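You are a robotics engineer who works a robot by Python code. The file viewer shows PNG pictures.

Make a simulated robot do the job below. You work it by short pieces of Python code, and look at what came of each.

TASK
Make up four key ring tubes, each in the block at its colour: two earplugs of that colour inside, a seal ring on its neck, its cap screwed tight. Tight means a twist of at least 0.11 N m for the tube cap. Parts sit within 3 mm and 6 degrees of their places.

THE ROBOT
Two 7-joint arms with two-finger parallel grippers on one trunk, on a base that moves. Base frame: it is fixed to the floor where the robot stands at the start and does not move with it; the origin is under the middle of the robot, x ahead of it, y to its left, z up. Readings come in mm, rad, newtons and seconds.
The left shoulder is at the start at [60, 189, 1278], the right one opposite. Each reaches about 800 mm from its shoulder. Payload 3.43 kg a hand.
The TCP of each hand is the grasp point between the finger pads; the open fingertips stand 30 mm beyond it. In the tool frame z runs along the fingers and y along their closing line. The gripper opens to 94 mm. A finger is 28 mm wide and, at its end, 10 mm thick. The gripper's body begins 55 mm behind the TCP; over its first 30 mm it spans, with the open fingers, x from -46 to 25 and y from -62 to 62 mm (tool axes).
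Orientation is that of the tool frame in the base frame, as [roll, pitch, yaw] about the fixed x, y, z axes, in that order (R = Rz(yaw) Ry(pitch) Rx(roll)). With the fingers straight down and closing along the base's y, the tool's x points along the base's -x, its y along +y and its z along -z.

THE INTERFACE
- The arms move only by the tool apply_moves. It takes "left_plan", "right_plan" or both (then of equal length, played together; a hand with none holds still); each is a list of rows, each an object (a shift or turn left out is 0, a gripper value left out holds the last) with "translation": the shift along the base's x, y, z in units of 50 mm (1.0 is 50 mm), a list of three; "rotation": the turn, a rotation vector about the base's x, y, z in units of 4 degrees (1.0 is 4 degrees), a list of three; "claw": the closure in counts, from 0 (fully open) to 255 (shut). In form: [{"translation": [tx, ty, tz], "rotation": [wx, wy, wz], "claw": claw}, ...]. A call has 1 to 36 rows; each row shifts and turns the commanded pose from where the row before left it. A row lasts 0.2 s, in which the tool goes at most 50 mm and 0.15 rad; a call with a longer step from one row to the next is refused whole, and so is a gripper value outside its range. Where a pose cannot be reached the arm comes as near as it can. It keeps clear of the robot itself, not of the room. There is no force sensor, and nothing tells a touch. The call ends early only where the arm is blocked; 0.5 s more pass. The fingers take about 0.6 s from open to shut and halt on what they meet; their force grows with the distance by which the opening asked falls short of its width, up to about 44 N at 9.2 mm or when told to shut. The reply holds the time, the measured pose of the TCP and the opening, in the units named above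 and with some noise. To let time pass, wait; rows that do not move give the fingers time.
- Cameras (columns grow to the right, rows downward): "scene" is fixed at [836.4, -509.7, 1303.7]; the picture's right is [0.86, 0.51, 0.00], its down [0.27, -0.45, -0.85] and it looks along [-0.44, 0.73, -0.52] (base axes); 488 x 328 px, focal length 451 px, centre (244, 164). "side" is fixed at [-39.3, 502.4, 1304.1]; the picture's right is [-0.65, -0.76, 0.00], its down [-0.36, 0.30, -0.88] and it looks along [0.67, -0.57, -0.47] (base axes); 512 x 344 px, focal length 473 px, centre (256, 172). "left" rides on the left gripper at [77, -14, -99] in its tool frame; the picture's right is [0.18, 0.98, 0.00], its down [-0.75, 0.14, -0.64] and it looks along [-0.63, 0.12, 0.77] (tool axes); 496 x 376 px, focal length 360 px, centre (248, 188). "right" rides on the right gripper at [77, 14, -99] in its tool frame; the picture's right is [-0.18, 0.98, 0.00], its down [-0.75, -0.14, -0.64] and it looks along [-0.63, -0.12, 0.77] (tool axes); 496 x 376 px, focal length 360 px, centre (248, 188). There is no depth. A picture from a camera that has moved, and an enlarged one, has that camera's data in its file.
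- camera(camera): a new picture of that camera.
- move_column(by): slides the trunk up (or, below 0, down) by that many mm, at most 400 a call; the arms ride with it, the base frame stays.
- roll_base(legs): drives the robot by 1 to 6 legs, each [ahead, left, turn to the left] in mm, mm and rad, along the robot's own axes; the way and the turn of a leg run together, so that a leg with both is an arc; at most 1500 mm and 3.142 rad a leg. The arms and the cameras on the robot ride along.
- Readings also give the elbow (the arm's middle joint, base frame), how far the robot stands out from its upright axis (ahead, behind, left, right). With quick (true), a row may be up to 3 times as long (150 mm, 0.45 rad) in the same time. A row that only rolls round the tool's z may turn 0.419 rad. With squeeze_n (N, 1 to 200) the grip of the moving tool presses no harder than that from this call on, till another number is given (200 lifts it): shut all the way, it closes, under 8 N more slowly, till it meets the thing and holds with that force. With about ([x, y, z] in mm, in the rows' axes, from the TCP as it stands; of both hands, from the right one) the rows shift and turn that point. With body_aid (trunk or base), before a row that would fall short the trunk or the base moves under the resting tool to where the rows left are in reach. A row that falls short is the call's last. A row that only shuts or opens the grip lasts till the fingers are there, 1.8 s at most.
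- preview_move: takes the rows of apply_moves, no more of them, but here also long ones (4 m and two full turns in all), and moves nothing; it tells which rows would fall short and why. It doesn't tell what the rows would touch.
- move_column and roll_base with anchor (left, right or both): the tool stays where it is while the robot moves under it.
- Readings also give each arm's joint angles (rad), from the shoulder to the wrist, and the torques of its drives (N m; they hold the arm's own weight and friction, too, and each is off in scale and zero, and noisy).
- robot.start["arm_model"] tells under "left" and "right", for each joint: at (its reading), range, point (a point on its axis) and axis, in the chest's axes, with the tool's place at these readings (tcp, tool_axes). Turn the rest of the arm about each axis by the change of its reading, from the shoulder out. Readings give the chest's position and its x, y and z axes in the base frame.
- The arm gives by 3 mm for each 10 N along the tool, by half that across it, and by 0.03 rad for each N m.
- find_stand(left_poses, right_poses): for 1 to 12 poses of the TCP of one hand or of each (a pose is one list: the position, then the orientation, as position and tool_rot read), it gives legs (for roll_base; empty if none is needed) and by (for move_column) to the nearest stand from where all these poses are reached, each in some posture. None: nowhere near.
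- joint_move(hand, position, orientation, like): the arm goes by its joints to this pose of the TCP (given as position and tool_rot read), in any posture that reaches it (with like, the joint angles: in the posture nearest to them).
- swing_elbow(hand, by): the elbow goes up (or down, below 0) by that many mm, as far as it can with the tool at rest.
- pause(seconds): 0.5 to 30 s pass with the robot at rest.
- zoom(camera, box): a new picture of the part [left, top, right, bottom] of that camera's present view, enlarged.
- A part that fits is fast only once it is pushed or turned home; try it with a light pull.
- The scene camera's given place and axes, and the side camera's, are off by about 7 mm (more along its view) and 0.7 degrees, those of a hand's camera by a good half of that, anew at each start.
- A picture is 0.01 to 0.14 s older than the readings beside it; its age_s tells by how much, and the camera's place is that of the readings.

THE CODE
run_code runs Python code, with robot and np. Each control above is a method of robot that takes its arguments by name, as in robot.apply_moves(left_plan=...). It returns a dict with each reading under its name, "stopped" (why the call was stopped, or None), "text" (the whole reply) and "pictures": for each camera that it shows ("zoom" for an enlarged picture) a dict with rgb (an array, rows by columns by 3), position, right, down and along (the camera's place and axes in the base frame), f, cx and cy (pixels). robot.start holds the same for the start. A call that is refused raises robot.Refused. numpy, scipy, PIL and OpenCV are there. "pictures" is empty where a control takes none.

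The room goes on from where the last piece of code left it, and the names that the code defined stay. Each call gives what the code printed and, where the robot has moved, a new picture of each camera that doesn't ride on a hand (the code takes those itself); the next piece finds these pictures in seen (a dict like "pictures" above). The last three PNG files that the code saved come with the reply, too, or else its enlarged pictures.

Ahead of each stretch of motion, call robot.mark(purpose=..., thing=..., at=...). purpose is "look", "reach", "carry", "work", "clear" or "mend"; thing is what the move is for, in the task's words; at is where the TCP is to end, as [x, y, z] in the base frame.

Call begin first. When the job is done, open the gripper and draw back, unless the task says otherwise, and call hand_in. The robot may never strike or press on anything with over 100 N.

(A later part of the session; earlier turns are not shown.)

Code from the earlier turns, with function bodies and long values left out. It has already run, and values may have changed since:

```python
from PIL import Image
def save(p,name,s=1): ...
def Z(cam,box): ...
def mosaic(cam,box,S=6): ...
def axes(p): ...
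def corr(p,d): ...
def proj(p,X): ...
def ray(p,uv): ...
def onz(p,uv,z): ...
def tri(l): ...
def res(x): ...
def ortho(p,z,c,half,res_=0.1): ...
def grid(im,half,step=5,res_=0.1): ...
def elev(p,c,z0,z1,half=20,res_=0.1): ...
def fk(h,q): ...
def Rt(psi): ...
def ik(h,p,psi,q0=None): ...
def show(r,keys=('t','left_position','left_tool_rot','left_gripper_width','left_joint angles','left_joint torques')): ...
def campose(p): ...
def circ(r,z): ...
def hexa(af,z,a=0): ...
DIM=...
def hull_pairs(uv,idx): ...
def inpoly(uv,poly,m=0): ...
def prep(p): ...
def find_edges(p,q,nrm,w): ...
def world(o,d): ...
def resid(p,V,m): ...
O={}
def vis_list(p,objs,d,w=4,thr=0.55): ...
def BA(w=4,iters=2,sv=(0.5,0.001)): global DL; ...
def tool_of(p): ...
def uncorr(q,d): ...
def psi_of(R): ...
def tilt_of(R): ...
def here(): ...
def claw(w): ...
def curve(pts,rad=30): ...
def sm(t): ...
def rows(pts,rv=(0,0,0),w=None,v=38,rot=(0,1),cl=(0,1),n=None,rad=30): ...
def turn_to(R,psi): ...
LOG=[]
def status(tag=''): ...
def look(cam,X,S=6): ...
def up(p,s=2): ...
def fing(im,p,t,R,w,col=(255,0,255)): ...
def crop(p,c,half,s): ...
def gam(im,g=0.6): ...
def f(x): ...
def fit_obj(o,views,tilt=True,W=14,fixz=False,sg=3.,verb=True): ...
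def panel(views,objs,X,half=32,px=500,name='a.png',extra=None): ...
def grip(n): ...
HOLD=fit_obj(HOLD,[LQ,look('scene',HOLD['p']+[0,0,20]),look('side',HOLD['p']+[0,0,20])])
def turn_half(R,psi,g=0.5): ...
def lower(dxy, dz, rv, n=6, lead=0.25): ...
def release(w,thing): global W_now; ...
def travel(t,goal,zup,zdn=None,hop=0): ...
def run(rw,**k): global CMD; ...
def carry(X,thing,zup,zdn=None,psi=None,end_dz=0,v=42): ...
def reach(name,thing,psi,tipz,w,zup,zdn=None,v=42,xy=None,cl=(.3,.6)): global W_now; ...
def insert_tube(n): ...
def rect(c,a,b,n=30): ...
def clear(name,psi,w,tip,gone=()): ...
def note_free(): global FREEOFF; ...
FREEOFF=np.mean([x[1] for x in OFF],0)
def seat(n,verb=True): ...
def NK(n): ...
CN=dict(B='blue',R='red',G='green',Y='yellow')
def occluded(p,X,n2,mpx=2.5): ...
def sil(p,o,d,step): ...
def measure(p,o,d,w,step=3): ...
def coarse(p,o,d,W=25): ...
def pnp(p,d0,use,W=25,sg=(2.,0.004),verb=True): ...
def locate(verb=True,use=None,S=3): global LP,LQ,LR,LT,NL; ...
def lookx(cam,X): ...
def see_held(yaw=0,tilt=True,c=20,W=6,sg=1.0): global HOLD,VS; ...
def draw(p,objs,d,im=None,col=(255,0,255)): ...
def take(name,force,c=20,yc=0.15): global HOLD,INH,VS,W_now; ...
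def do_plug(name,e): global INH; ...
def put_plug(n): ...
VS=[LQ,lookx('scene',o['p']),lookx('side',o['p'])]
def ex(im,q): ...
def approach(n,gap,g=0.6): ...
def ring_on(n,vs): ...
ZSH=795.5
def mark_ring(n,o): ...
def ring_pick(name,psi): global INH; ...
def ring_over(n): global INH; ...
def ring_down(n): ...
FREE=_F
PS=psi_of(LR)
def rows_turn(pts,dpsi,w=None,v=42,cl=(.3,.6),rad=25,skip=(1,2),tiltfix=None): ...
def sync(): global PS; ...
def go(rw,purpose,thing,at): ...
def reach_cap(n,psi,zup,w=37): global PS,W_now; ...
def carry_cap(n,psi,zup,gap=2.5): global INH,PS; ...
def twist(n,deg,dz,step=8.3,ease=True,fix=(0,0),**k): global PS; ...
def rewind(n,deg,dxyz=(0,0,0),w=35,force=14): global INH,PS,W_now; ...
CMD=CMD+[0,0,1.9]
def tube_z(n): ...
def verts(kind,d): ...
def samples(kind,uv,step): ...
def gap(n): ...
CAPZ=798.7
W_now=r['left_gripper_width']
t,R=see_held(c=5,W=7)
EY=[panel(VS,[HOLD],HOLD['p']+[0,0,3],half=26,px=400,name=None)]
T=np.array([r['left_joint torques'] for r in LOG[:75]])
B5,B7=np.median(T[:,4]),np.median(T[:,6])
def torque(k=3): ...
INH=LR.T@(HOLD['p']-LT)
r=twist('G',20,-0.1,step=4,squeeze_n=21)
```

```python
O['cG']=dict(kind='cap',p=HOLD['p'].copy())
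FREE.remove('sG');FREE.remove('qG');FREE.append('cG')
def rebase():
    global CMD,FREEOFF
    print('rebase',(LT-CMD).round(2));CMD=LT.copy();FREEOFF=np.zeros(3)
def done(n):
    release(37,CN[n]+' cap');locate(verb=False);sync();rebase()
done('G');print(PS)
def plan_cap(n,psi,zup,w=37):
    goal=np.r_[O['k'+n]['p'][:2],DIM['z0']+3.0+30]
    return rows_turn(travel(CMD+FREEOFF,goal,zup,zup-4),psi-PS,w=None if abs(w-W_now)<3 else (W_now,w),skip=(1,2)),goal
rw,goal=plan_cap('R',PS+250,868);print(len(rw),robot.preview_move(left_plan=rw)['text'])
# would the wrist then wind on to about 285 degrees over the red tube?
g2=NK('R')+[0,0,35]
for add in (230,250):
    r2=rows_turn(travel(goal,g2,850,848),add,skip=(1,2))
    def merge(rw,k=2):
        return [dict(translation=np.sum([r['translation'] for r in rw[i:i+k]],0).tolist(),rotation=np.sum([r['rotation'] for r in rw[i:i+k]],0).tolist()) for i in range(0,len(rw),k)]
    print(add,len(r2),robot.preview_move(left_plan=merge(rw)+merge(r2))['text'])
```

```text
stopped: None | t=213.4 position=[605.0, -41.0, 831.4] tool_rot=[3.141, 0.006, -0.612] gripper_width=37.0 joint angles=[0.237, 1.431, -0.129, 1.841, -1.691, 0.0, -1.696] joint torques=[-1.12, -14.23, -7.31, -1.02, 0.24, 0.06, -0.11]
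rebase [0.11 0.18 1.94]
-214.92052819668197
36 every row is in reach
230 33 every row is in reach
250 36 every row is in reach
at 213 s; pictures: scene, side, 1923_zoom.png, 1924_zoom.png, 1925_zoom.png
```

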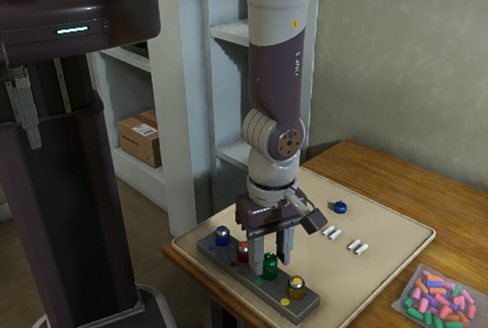

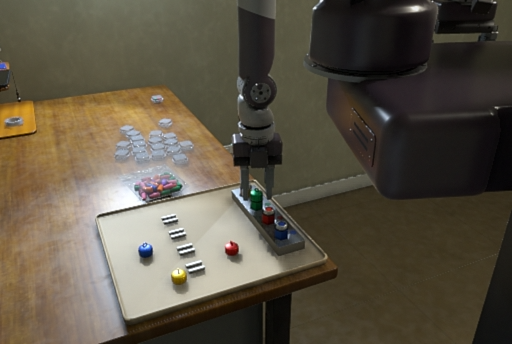

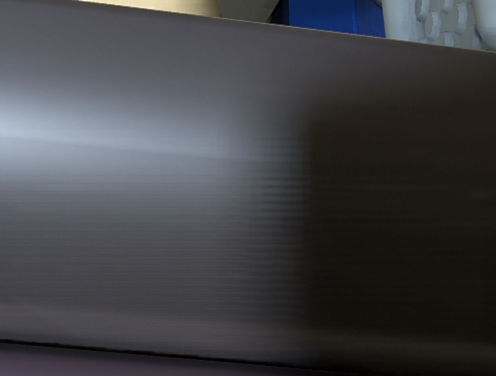

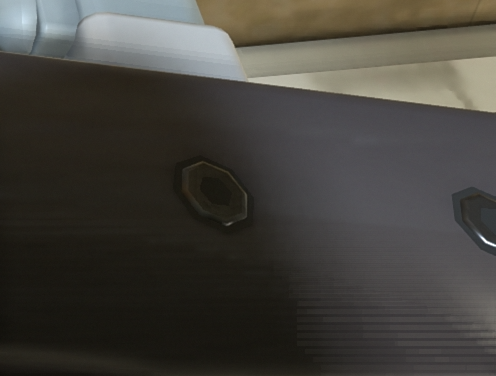

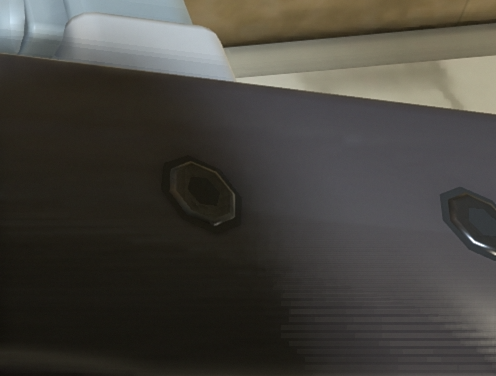

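```python
def reach_cap(n,psi,zup,w=37):
    global PS,W_now
    rw,goal=plan_cap(n,psi,zup,w)
    r=go(rw,'reach',CN[n]+' cap',goal);W_now=r['left_gripper_width'];PS=psi
    t,R=locate();sync();print('a-c',(t-CMD).round(2));e=R.T@(goal-t);print('error in tool axes',e.round(2));return e
def carry_cap(n,psi,zup,gap=2.5):
    global PS,INH
    goal=NK(n)+[0,0,gap]-Rt(psi)@INH
    rw=rows_turn(travel(CMD+FREEOFF,goal,zup,zup-2),psi-PS,skip=(1,2),v=40)
    r=go(rw,'carry',CN[n]+' cap',goal-[0,0,5]);PS=psi
    t,R=see_held(c=5,W=7);sync();print('a-c',(t-CMD).round(2));off=HOLD['p']-NK(n);print('off',off.round(2))
    panel(VS,[HOLD,O['s'+n]],HOLD['p']+[0,0,3],half=26,px=550);return off
e=reach_cap('R',PS+250,868)
Image.fromarray(draw(LQ,[O[n] for n in FREE],DIM)).save('b.png')
```

```text
rows 36
stopped: None | t=220.9 position=[537.8, 77.3, 789.4] tool_rot=[-3.138, 0.002, -2.532] gripper_width=37.0 joint angles=[0.574, 0.808, 1.374, 0.953, 0.333, 0.003, 0.305] joint torques=[-1.73, -10.75, -5.34, -1.1, 0.24, 0.09, -0.11]
tool [537.03  77.63 790.57] psi 34.9 tilt [-0.09  0.1 ] | given-vis [ 1.  -0.8 -1.6] -0.0 [-0.    0.01] 1 ['kR']
a-c [-0.13  0.49 -0.19]
error in tool axes [ 0.18 -0.47 -0.19]
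at 221 s; pictures: scene, side, b.png
```

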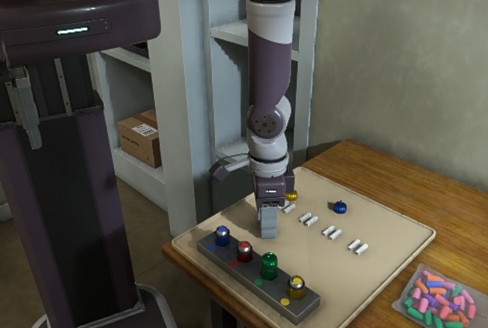

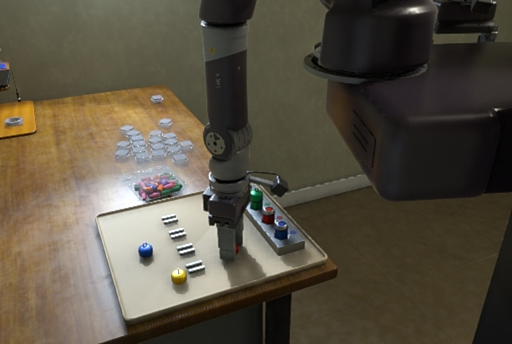

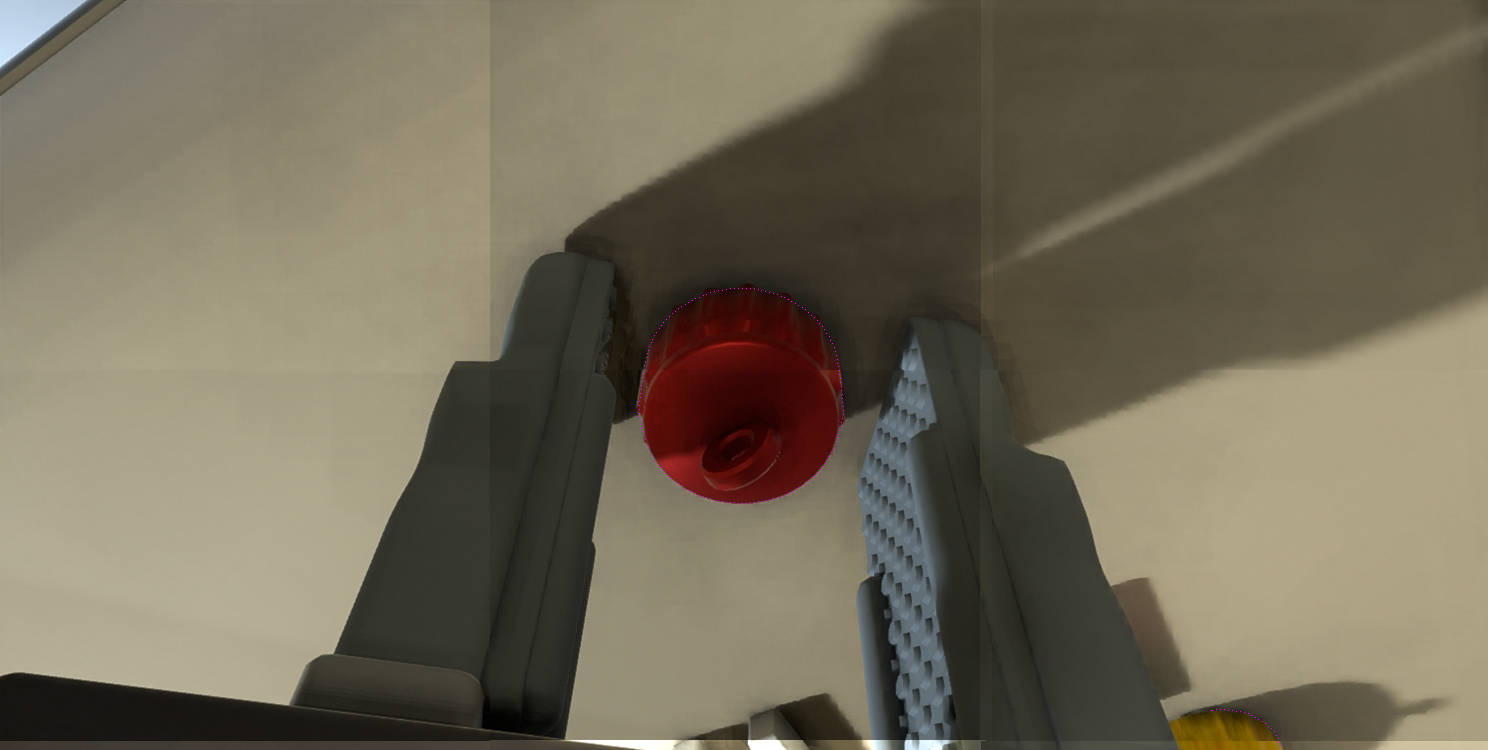

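```python
take('kR',14,yc=0.1)
off=carry_cap('R',PS+250,852)
```

```text
stopped: None | t=222.1 position=[537.4, 77.3, 789.1] tool_rot=[-3.141, -0.003, -2.533] gripper_width=25.9 joint angles=[0.574, 0.819, 1.353, 0.967, 0.332, 0.005, 0.305] joint torques=[-0.91, -10.44, -4.88, -1.21, 0.22, 0.11, -0.16]
tool [536.86  77.09 790.42] psi 35.02 tilt [0.19 0.11] | given-vis [ 0.4 -1.3 -2.7] -0.0 [0.   0.01] 1 ['kY']
in hand (expected) [-0.17  0.1  32.74]
rows 36
stopped: None | t=229.4 position=[549.2, -24.4, 840.2] tool_rot=[3.138, -0.001, 1.829] gripper_width=25.8 joint angles=[0.223, 0.778, 1.04, 1.316, 2.688, -0.003, 2.662] joint torques=[-1.09, -11.31, -6.66, -1.39, 0.2, 0.11, -0.12]
tool [547.53 -24.15 840.3 ] psi -75.1 tilt [-0.15 -0.04] | given-vis [ 1.3  1.  -0.6] -0.05 [-0.02 -0.01] 5 ['dB', 'sB', 'sY', 'qB', 'qY']
cap [547.77 -23.64 808.25] yaw -0.0 tilt [-0.1 -1.6] scores [np.float64(0.85), np.float64(0.91), np.float64(0.96)] med [0.34, 0.7, 0.62]
in hand [ 0.44  0.28 32.05]
a-c [-0.98  0.41  0.66]
off [-0.88  1.07  3.85]
at 229 s; pictures: scene, side, a.png
```

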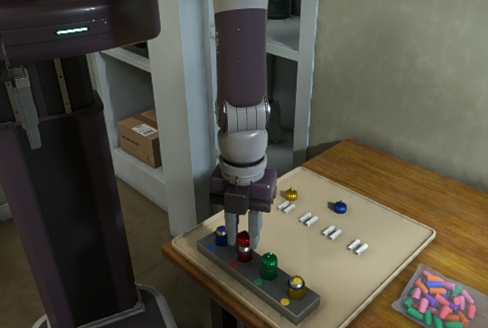

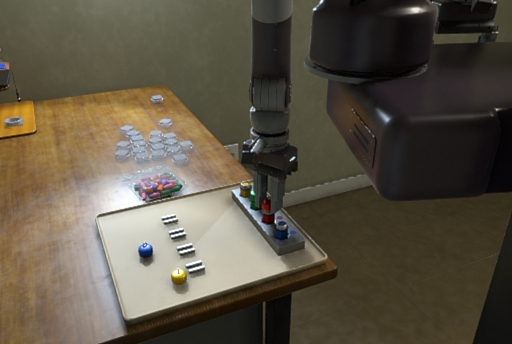

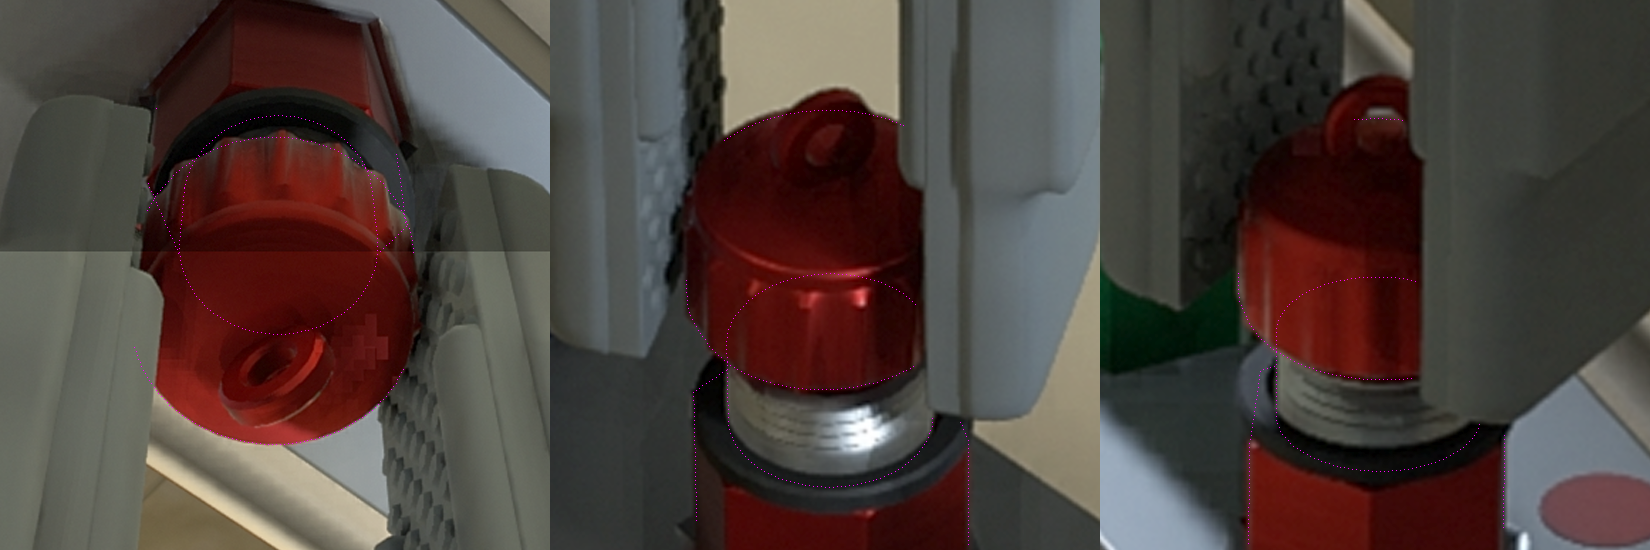

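```python
def set_cap(n):
    global INH
    INH=0.5*(INH+LR.T@(HOLD['p']-LT));INH[2]=(LR.T@(HOLD['p']-LT))[2]
    off=HOLD['p']-NK(n);cur=LT-CMD;d=-(off-0.45*cur)[:2]
    r=run(lower(d,801.6-HOLD['p'][2]+0.3*cur[2],np.zeros(3),n=5,lead=0.2))
    t,R=see_held(c=5,W=7);off=HOLD['p']-NK(n);print('off',off.round(2),'a-c',(t-CMD).round(2))
    EY[:]=[panel(VS,[HOLD],HOLD['p']+[0,0,3],half=26,px=400)];return off
off=set_cap('R')
```

```text
stopped: None | t=230.6 position=[548.7, -24.3, 835.3] tool_rot=[3.137, 0.001, 1.828] gripper_width=25.8 joint angles=[0.22, 0.798, 1.044, 1.29, 2.688, -0.003, 2.663] joint torques=[-1.15, -9.82, -5.79, -0.94, 0.27, 0.23, -0.11]
tool [548.36 -25.25 834.97] psi -75.24 tilt [-0.26 -0.1 ] | given-vis [ 1.2  0.6 -1.4] -0.16 [-0.03 -0.03] 5 ['dB', 'sB', 'sY', 'qB', 'qY']
cap [548.49 -24.52 803.1 ] yaw 0.0 tilt [ 0.8 -0.9] scores [np.float64(0.82), np.float64(0.96), np.float64(0.97)] med [0.39, 0.38, 0.33]
in hand [ 0.65  0.16 31.88]
off [-0.16  0.19 -1.3 ] a-c [-0.59  0.21  1.79]
at 231 s; pictures: scene, side, a.png
```

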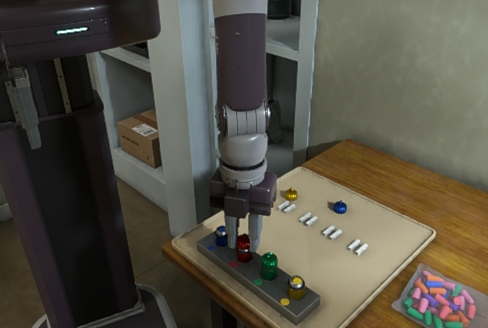

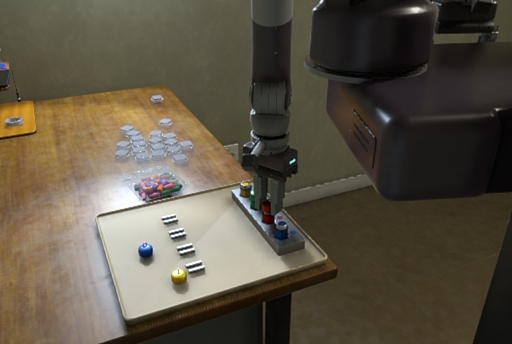

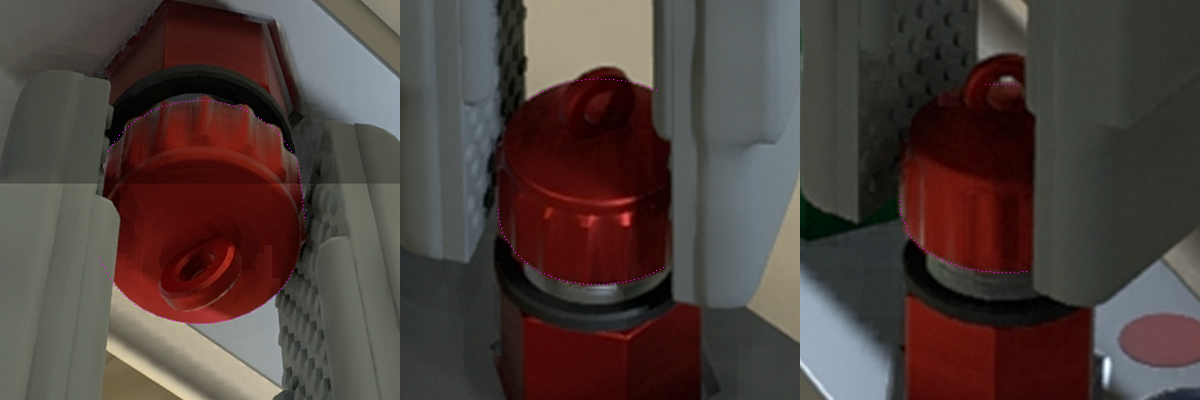

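```python
INH=LR.T@(HOLD['p']-LT);INH[1]=0.1
r=twist('R',150,-0.6);gap('R')
```

```text
stopped: None | t=235.0 position=[549.4, -24.6, 834.8] tool_rot=[3.136, 0.001, -0.787] gripper_width=25.9 joint angles=[0.23, 0.822, 1.002, 1.318, 1.375, 0.005, 1.353] joint torques=[-0.76, -11.33, -5.92, -0.59, 0.21, -0.23, -0.08]
tool [548.07 -22.99 833.72] psi 135.12 tilt [0.13 0.28] | given-vis [ 3.7 -2.2 -0.1] -0.13 [0.05 0.01] 4 ['dR', 'sB', 'qB', 'cG']
cap [548.68 -23.94 802.64] yaw -0.0 tilt [0.1 0.2] scores [np.float64(0.89), np.float64(0.97), np.float64(0.93)] med [0.57, 0.22, 0.32]
in hand [ 1.04  0.08 31.08]
psi lag 0.22 a-c [-0.42  1.27  1.14] cap off [ 0.03  0.77 -1.76] T7 -0.08
tube lift 0.17 cap above ring bottom 6.97
at 235 s; pictures: scene, side, a.png
```

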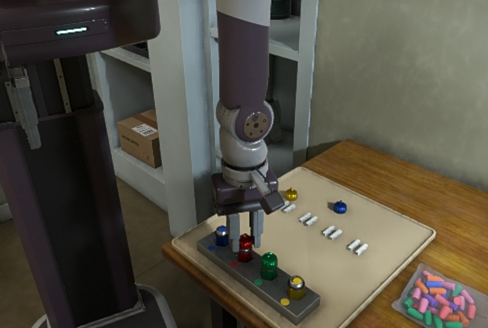

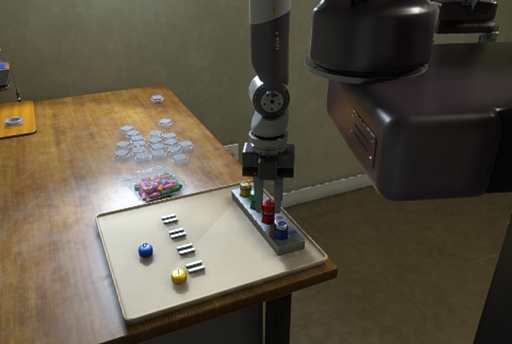

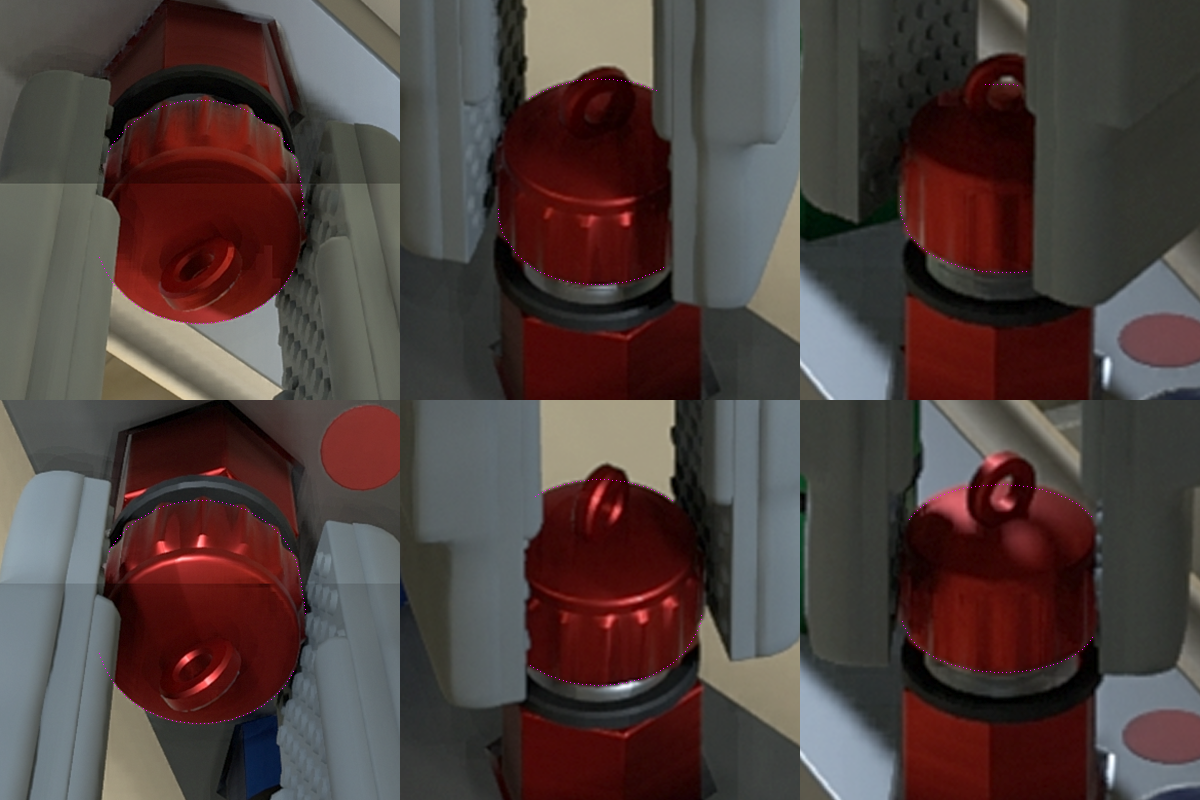

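```python
def spin(n,deg,dz0,dz1,fix=(0,0),step=19.,**k):
    global PS,CMD
    m=int(np.ceil((deg-16)/step));ab=Rt(PS)@np.r_[INH[:2],0]
    rw=[dict(rotation=[0,0,-2],translation=(np.r_[fix,dz0]/50).tolist())]+[dict(rotation=[0,0,-(deg-16)/m/4])]*m+[dict(rotation=[0,0,-2],translation=[0,0,dz1/50])]
    pv=robot.preview_move(left_plan=rw)['text']
    if 'every row is in reach' not in pv: print(pv);raise RuntimeError('reach')
    robot.mark(purpose='work',thing=CN[n]+' cap',at=(CMD+[0,0,dz0+dz1]).round(1).tolist())
    want=PS-deg;r=run(rw,about=ab.tolist(),**k);CMD=CMD+ab-Rt(want)@np.r_[INH[:2],0];PS=want
    t,R=see_held(c=5,W=7);sync();print('psi lag',round(PS-want,2),'a-c',(t-CMD).round(2),'cap off',(HOLD['p']-NK(n)).round(2),'T7',r['left_joint torques'][6])
    EY.append(panel(VS,[HOLD],HOLD['p']+[0,0,3],half=26,px=400,name=None));Image.fromarray(np.vstack(EY[-3:])).save('a.png');return r
INH=np.array([0.85,0.1,31.3])
try:
    r=spin('R',485,-0.4,-1.1,fix=(0,-0.6));gap('R')
except robot.Refused as ex: print('refused',ex)
```

```text
stopped: None | t=240.7 position=[548.8, -25.8, 832.3] tool_rot=[3.136, 0.004, -2.98] gripper_width=25.9 joint angles=[0.216, 0.867, 0.944, 1.353, -2.869, 0.026, -2.864] joint torques=[-2.05, -11.02, -6.2, -0.98, 0.32, 0.09, -0.13]
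tool [549.22 -24.79 832.04] psi 9.45 tilt [-0.13 -0.31] | given-vis [-0.4 -2.4 -2.2] -0.11 [0.09 0.01] 5 ['dG', 'dR', 'dY', 'sB', 'qB']
cap [548.58 -24.56 800.7 ] yaw 0.0 tilt [ 1.  -1.5] scores [np.float64(0.83), 0.0, 0.0] med [0.5, 0.55, 0.46]
in hand [ 0.69  0.19 31.34]
psi lag -0.67 a-c [-0.65  0.69  0.96] cap off [-0.07  0.15 -3.7 ] T7 -0.13
tube lift 0.05 cap above ring bottom 5.14
at 241 s; pictures: scene, side, a.png
```

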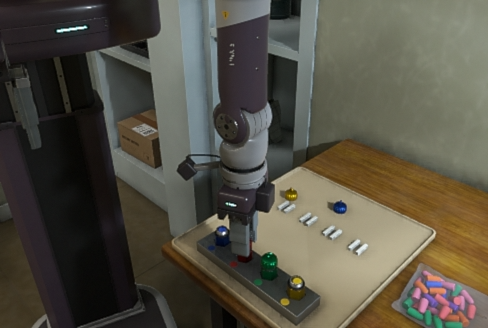

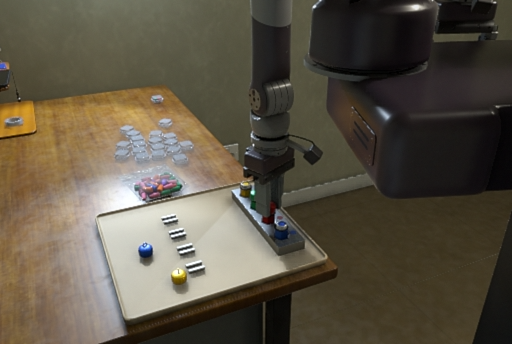

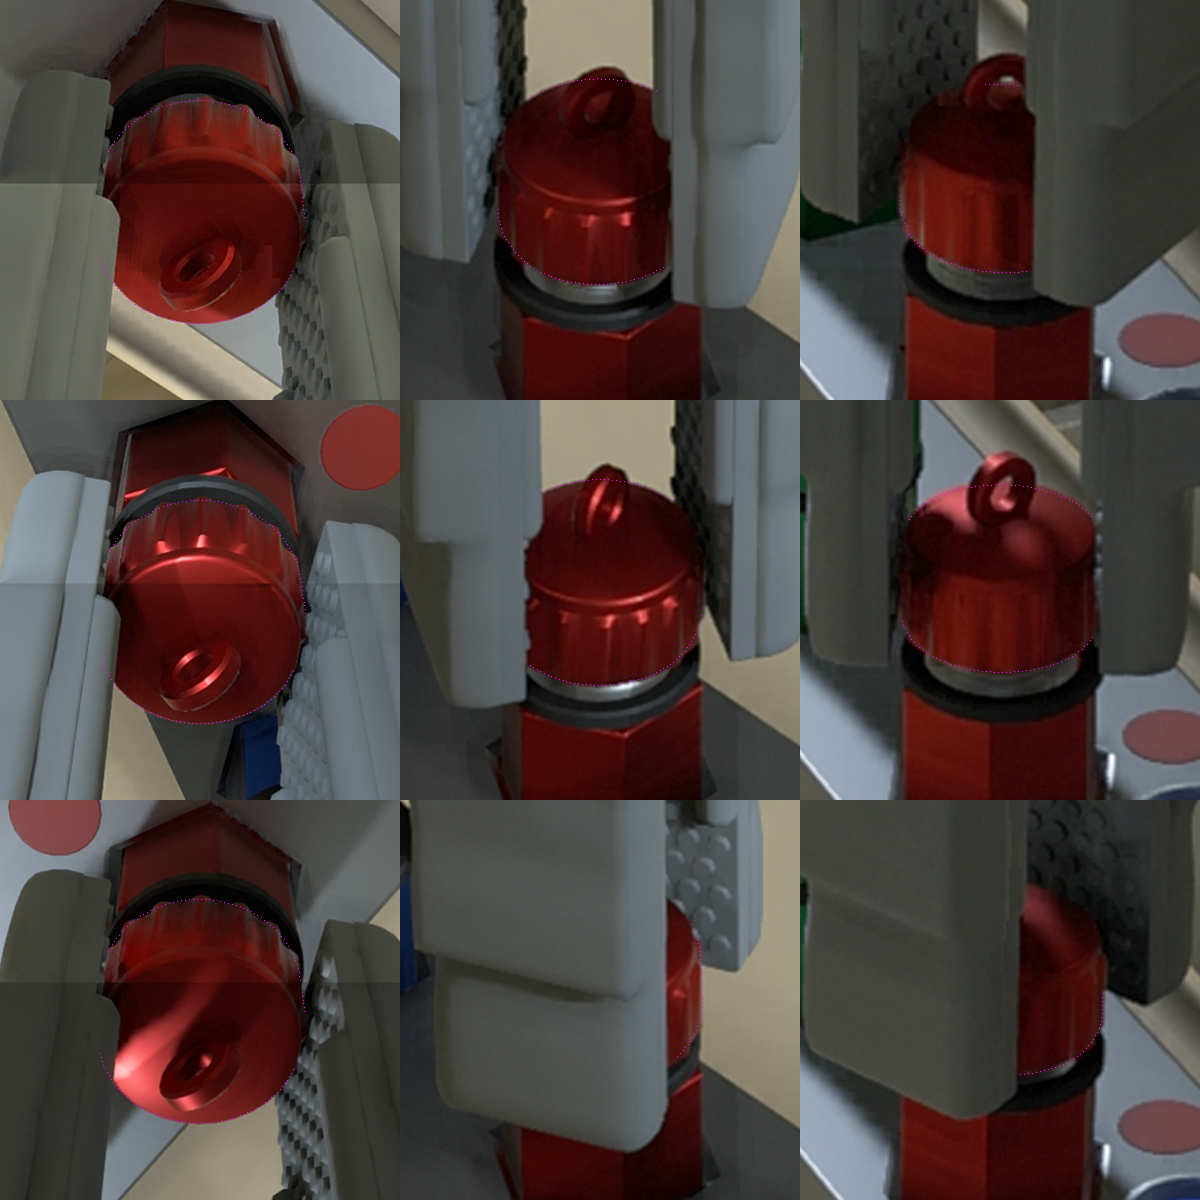

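```python
def regrip(n,deg,force=14):
    global INH,W_now,HOLD
    cz=HOLD['p'][2]-(tube_z(n)['p'][2]-ZSH-0.1)
    tgt=np.r_[NK(n)[:2],cz+32.6];d=tgt-(0.5*LT+0.5*(CMD+[0,0,0.7]));print('shift',d.round(2))
    t,R=rewind(n,deg,d);rebase();e=R.T@(tgt-t);print('err',e.round(2))
    if abs(e[2])>1.5 or abs(e[1])>1.2 or abs(e[0])>1.6: r=run([dict(translation=(0.8*(tgt-t)/50).tolist()),dict(claw=255)],squeeze_n=force)
    else: r=grip(force)
    W_now=r['left_gripper_width']
    t,R=locate();INH=R.T@(np.r_[NK(n)[:2],cz]-t);INH[1]=0.1
    t,R=see_held(c=5,W=7);gap(n);i=R.T@(HOLD['p']-t);INH[0]=0.5*(INH[0]+i[0]);print('INH',INH.round(2))
    EY[:]=[panel(VS,[HOLD],HOLD['p']+[0,0,3],half=26,px=400,name=None)]
def centre_fix(n):
    # bring the commanded axis of the cap onto the tube's axis
    return 0.6*(NK(n)-(0.5*(CMD+LT)+Rt(PS)@INH))[:2]
regrip('R',636)
r=spin('R',510,-0.8,-1.3,fix=centre_fix('R'));gap('R')
```

```text
shift [-0.9   0.43  1.43]
stopped: None | t=247.5 position=[549.8, -24.0, 833.1] tool_rot=[3.141, -0.001, 1.855] gripper_width=34.6 joint angles=[0.223, 0.827, 1.026, 1.286, 2.676, -0.002, 2.702] joint torques=[-1.33, -11.62, -6.93, -0.81, 0.18, 0.12, -0.12]
tool [548.71 -24.49 832.44] psi -73.54 tilt [ 0.05 -0.14] | given-vis [ 0.6 -0.8 -1.3] -0.05 [ 0.02 -0.01] 5 ['dB', 'sB', 'sY', 'qB', 'qY']
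a-c [-0.27  0.57 -0.07] cap in hand [-0.12 -0.14 31.75]
rebase [-0.27  0.57 -0.07]
err [-0.2  -0.12 -0.9 ]
stopped: None | t=248.6 position=[549.8, -24.2, 833.5] tool_rot=[-3.138, 0.0, 1.846] gripper_width=26.0 joint angles=[0.223, 0.838, 1.002, 1.306, 2.672, 0.003, 2.697] joint torques=[-0.96, -11.34, -6.31, -0.52, 0.24, -0.09, -0.07]
tool [548.64 -24.67 832.93] psi -74.03 tilt [ 0.24 -0.1 ] | given-vis [ 0.2  0.2 -2. ] -0.07 [ 0.03 -0.03] 5 ['dB', 'sB', 'sY', 'qB', 'qY']
tool [548.64 -24.66 832.94] psi -74.03 tilt [ 0.24 -0.1 ] | given-vis [ 0.2  0.2 -2. ] -0.07 [ 0.03 -0.03] 5 ['dB', 'sB', 'sY', 'qB', 'qY']
cap [548.65 -24.33 800.52] yaw -0.0 tilt [ 0.7 -0.8] scores [np.float64(0.83), np.float64(0.94), np.float64(0.96)] med [0.43, 0.63, 0.29]
in hand [ 0.22  0.22 32.43]
tube lift 0.54 cap above ring bottom 4.48
INH [ 0.04  0.1  32.19]
stopped: None | t=254.7 position=[548.2, -24.5, 831.8] tool_rot=[-3.137, 0.004, -0.771] gripper_width=25.9 joint angles=[0.22, 0.829, 1.009, 1.306, -1.77, 0.005, -1.761] joint torques=[-1.35, -10.88, -5.35, -0.91, 0.22, 0.03, -0.07]
tool [547.82 -23.7  830.39] psi 135.96 tilt [ 0.01 -0.25] | given-vis [ 3.1 -2.7  0.2] -0.07 [0.05 0.  ] 4 ['dR', 'sB', 'qB', 'cG']
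cap [548.17 -24.05 798.46] yaw 0.0 tilt [ 0.2 -0.1] scores [np.float64(0.92), np.float64(0.93), np.float64(0.96)] med [0.56, 0.31, 0.28]
in hand [ 0.6   0.1  31.93]
psi lag -0.5 a-c [-0.94  0.74  0.04] cap off [-0.48  0.66 -5.94] T7 -0.07
tube lift 0.2 cap above ring bottom 2.76
at 255 s; pictures: scene, side, a.png
```

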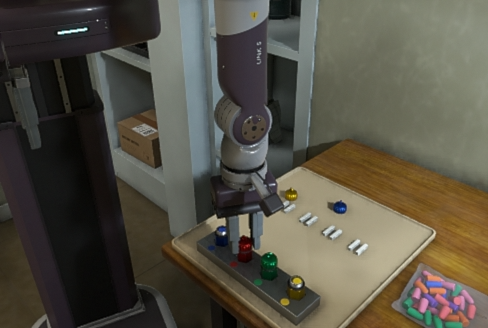

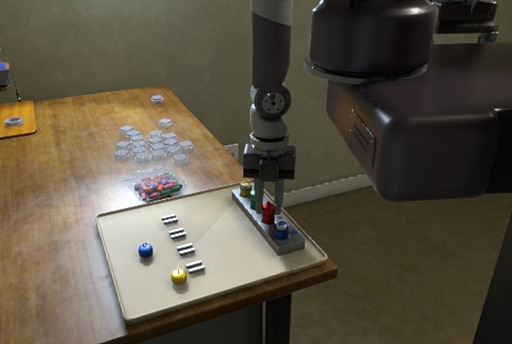

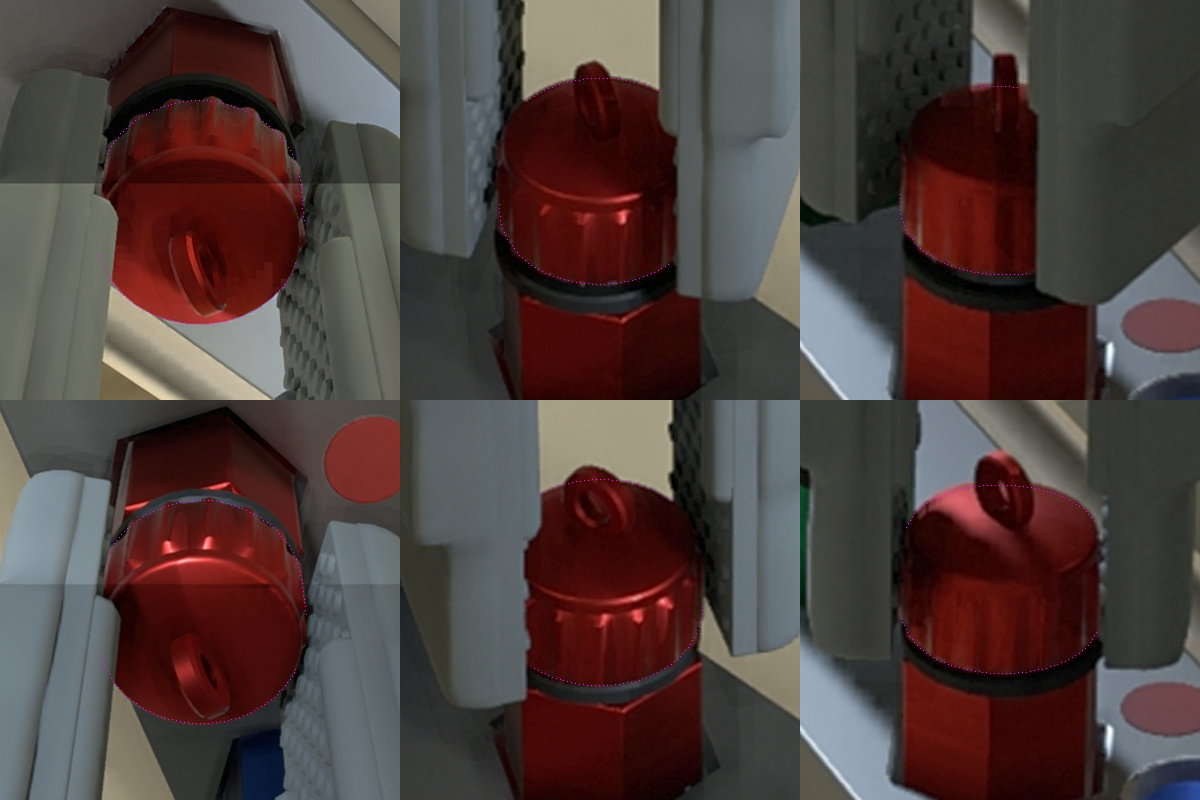

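```python
INH[0]=0.4
r=twist('R',65,-0.1,step=6,fix=(0.4,-0.5),squeeze_n=21);gap('R');print('twist',B7-r['left_joint torques'][6],B5-r['left_joint torques'][4])
```

```text
stopped: None | t=257.5 position=[548.6, -25.0, 831.5] tool_rot=[3.141, 0.004, -1.894] gripper_width=25.8 joint angles=[0.22, 0.833, 1.004, 1.309, -2.332, 0.005, -2.321] joint torques=[-2.34, -12.12, -7.06, -1.34, -0.03, 0.23, -0.39]
tool [548.88 -24.41 830.44] psi 71.53 tilt [-0.06 -0.12] | given-vis [ 1.3 -1.4 -1. ] -0.08 [0.02 0.  ] 6 ['dB', 'dG', 'dR', 'sB', 'qB', 'cG']
cap [548.86 -24.03 798.25] yaw 0.0 tilt [ 2.3 -0.9] scores [np.float64(0.84), 0.0, 0.0] med [0.19, 0.27, 0.3]
in hand [-0.28  0.15 32.19]
psi lag 0.58 a-c [-0.73  0.53  0.2 ] cap off [ 0.21  0.68 -6.15] T7 -0.39
tube lift 1.87 cap above ring bottom 0.89
twist 0.32 0.30000000000000004
at 257 s; pictures: scene, side, a.png
```

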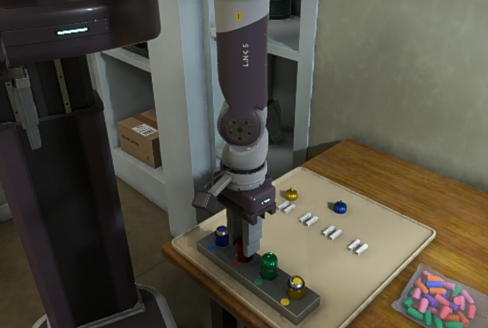

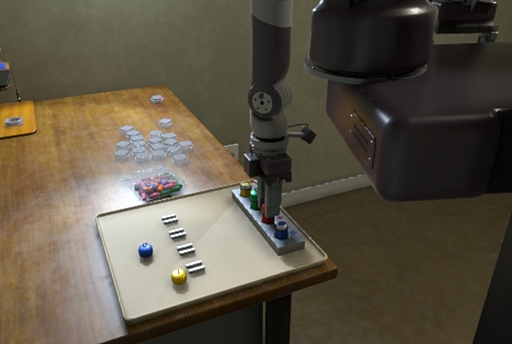

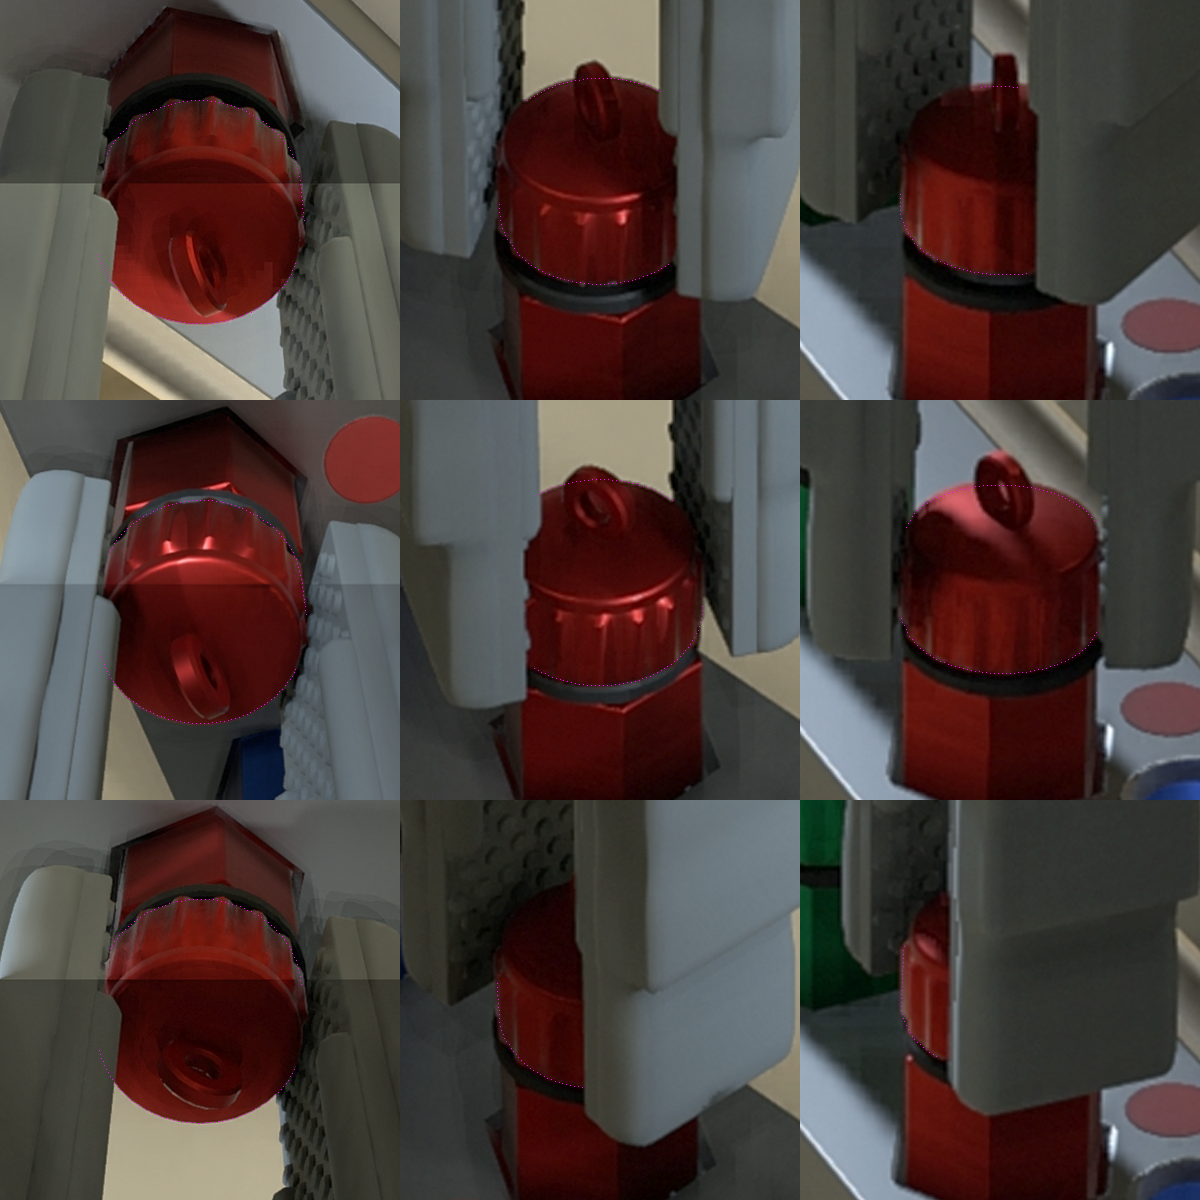

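```python
def finish(n):
    O['c'+n]=dict(kind='cap',p=HOLD['p'].copy());FREE.remove('s'+n);FREE.remove('q'+n)
    done(n)
    vs=[LQ,lookx('scene',NK(n)),lookx('side',NK(n))]
    O['c'+n]=fit_obj(dict(kind='cap',p=np.r_[NK(n)[:2],798.4]),vs,tilt=False,W=5,sg=0.7);FREE.append('c'+n);panel(vs,[O['c'+n]],NK(n),half=26,px=400)
finish('R');print(PS)
_F=FREE;FREE=[n for n in _F if n[0] in 'k'];print([(ps,)+clear('kY',ps,37,760.5) for ps in(-100,-90,-80,-75,-70,-60)]);FREE=_F
rw,goal=plan_cap('Y',-80,868);print(len(rw),robot.preview_move(left_plan=rw)['text'])
g2=NK('Y')+[0,0,35]
for p2 in (135,146,150):
    r2=rows_turn(travel(goal,g2,866,864),p2+80,skip=(1,2));print(p2,len(r2),robot.preview_move(left_plan=merge(rw)+merge(r2))['text'])
```

```text
stopped: None | t=258.0 position=[550.7, -25.7, 831.4] tool_rot=[3.139, 0.004, -1.904] gripper_width=37.3 joint angles=[0.22, 0.841, 0.986, 1.318, -2.337, 0.003, -2.327] joint torques=[-1.38, -12.28, -6.47, -1.17, 0.23, 0.05, -0.12]
rebase [0.75 0.2  0.25]
cap [548.67 -24.32 798.3 ] yaw -0.0 tilt [0. 0.] scores [np.float64(0.9), np.float64(0.87), 0.0] med [0.57, 0.66, 0.73]
-289.00765543132286
[(-100, 7.3, 'rail'), (-90, 8.1, 'rail'), (-80, 8.2, 'rail'), (-75, 8.0, 'rail'), (-70, 7.7, 'rail'), (-60, 6.4, 'rail')]
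31 every row is in reach
135 31 every row is in reach
146 33 every row is in reach
150 33 every row is in reach
at 258 s; pictures: scene, side, a.png
```

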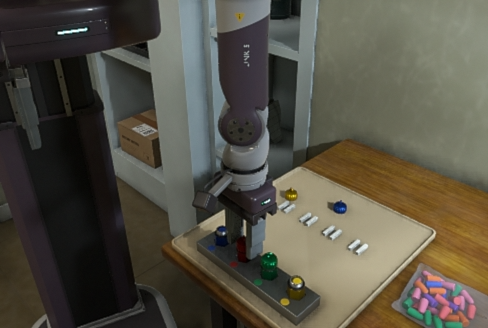

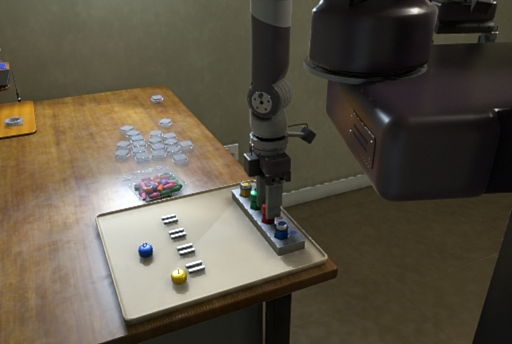

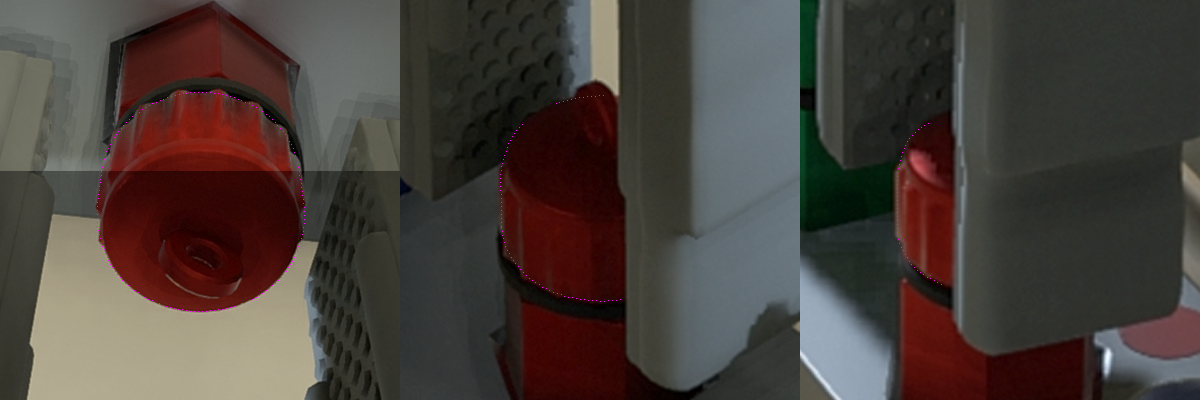

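```python
e=reach_cap('Y',-80,868)
Image.fromarray(draw(LQ,[O[n] for n in FREE],DIM)).save('b.png')
assert np.abs(e).max()<1.8
take('kY',14,yc=0.1)
off=carry_cap('Y',146,866)
```

```text
rows 31
stopped: None | t=264.4 position=[533.8, 193.9, 790.6] tool_rot=[3.139, 0.001, 1.743] gripper_width=37.3 joint angles=[1.004, 0.888, 1.196, 1.056, -0.901, -0.003, -0.897] joint torques=[-1.37, -11.69, -5.19, -1.19, 0.2, 0.07, -0.14]
tool [531.94 193.96 790.69] psi -80.01 tilt [-0.09  0.13] | given-vis [ 1.5 -0.2 -0.4] 0.01 [-0.01  0.  ] 2 ['kB', 'kY']
a-c [-0.97 -0.33 -0.06]
error in tool axes [ 0.16  1.01 -0.06]
stopped: None | t=265.6 position=[533.3, 194.6, 791.2] tool_rot=[-3.14, 0.003, 1.743] gripper_width=26.1 joint angles=[1.004, 0.899, 1.175, 1.07, -0.901, -0.002, -0.897] joint torques=[-0.84, -11.29, -5.02, -0.64, 0.24, 0.24, -0.1]
tool [532.9  194.38 790.51] psi -80.15 tilt [0.08 0.04] | given-vis [ 1.1 -0.3 -0.9] 0.0 [-0.  0.] 1 ['kB']
in hand (expected) [ 0.05  0.1  32.85]
rows 33
stopped: None | t=272.5 position=[656.9, -54.8, 838.8] tool_rot=[-3.14, 0.004, -0.595] gripper_width=26.1 joint angles=[0.253, 0.99, 0.845, 0.944, -0.003, 0.361, 2.899] joint torques=[-1.15, -14.95, -8.09, -2.99, 0.27, 0.0, -0.12]
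tool [655.53 -53.3  839.61] psi 145.97 tilt [ 0.02 -0.04] | given-vis [ 3.3 -1.1 -1.5] -0.05 [-0.01  0.03] 3 ['dY', 'qY', 'cG']
cap [655.   -53.27 806.22] yaw -0.0 tilt [-0.   1.4] scores [np.float64(0.93), np.float64(1.0), np.float64(0.93)] med [0.48, 1.06, 0.86]
in hand [-0.43  0.29 33.4 ]
a-c [-1.08  0.63 -0.13]
off [-1.6   0.77  1.82]
at 273 s; pictures: scene, side, b.png, a.png
```

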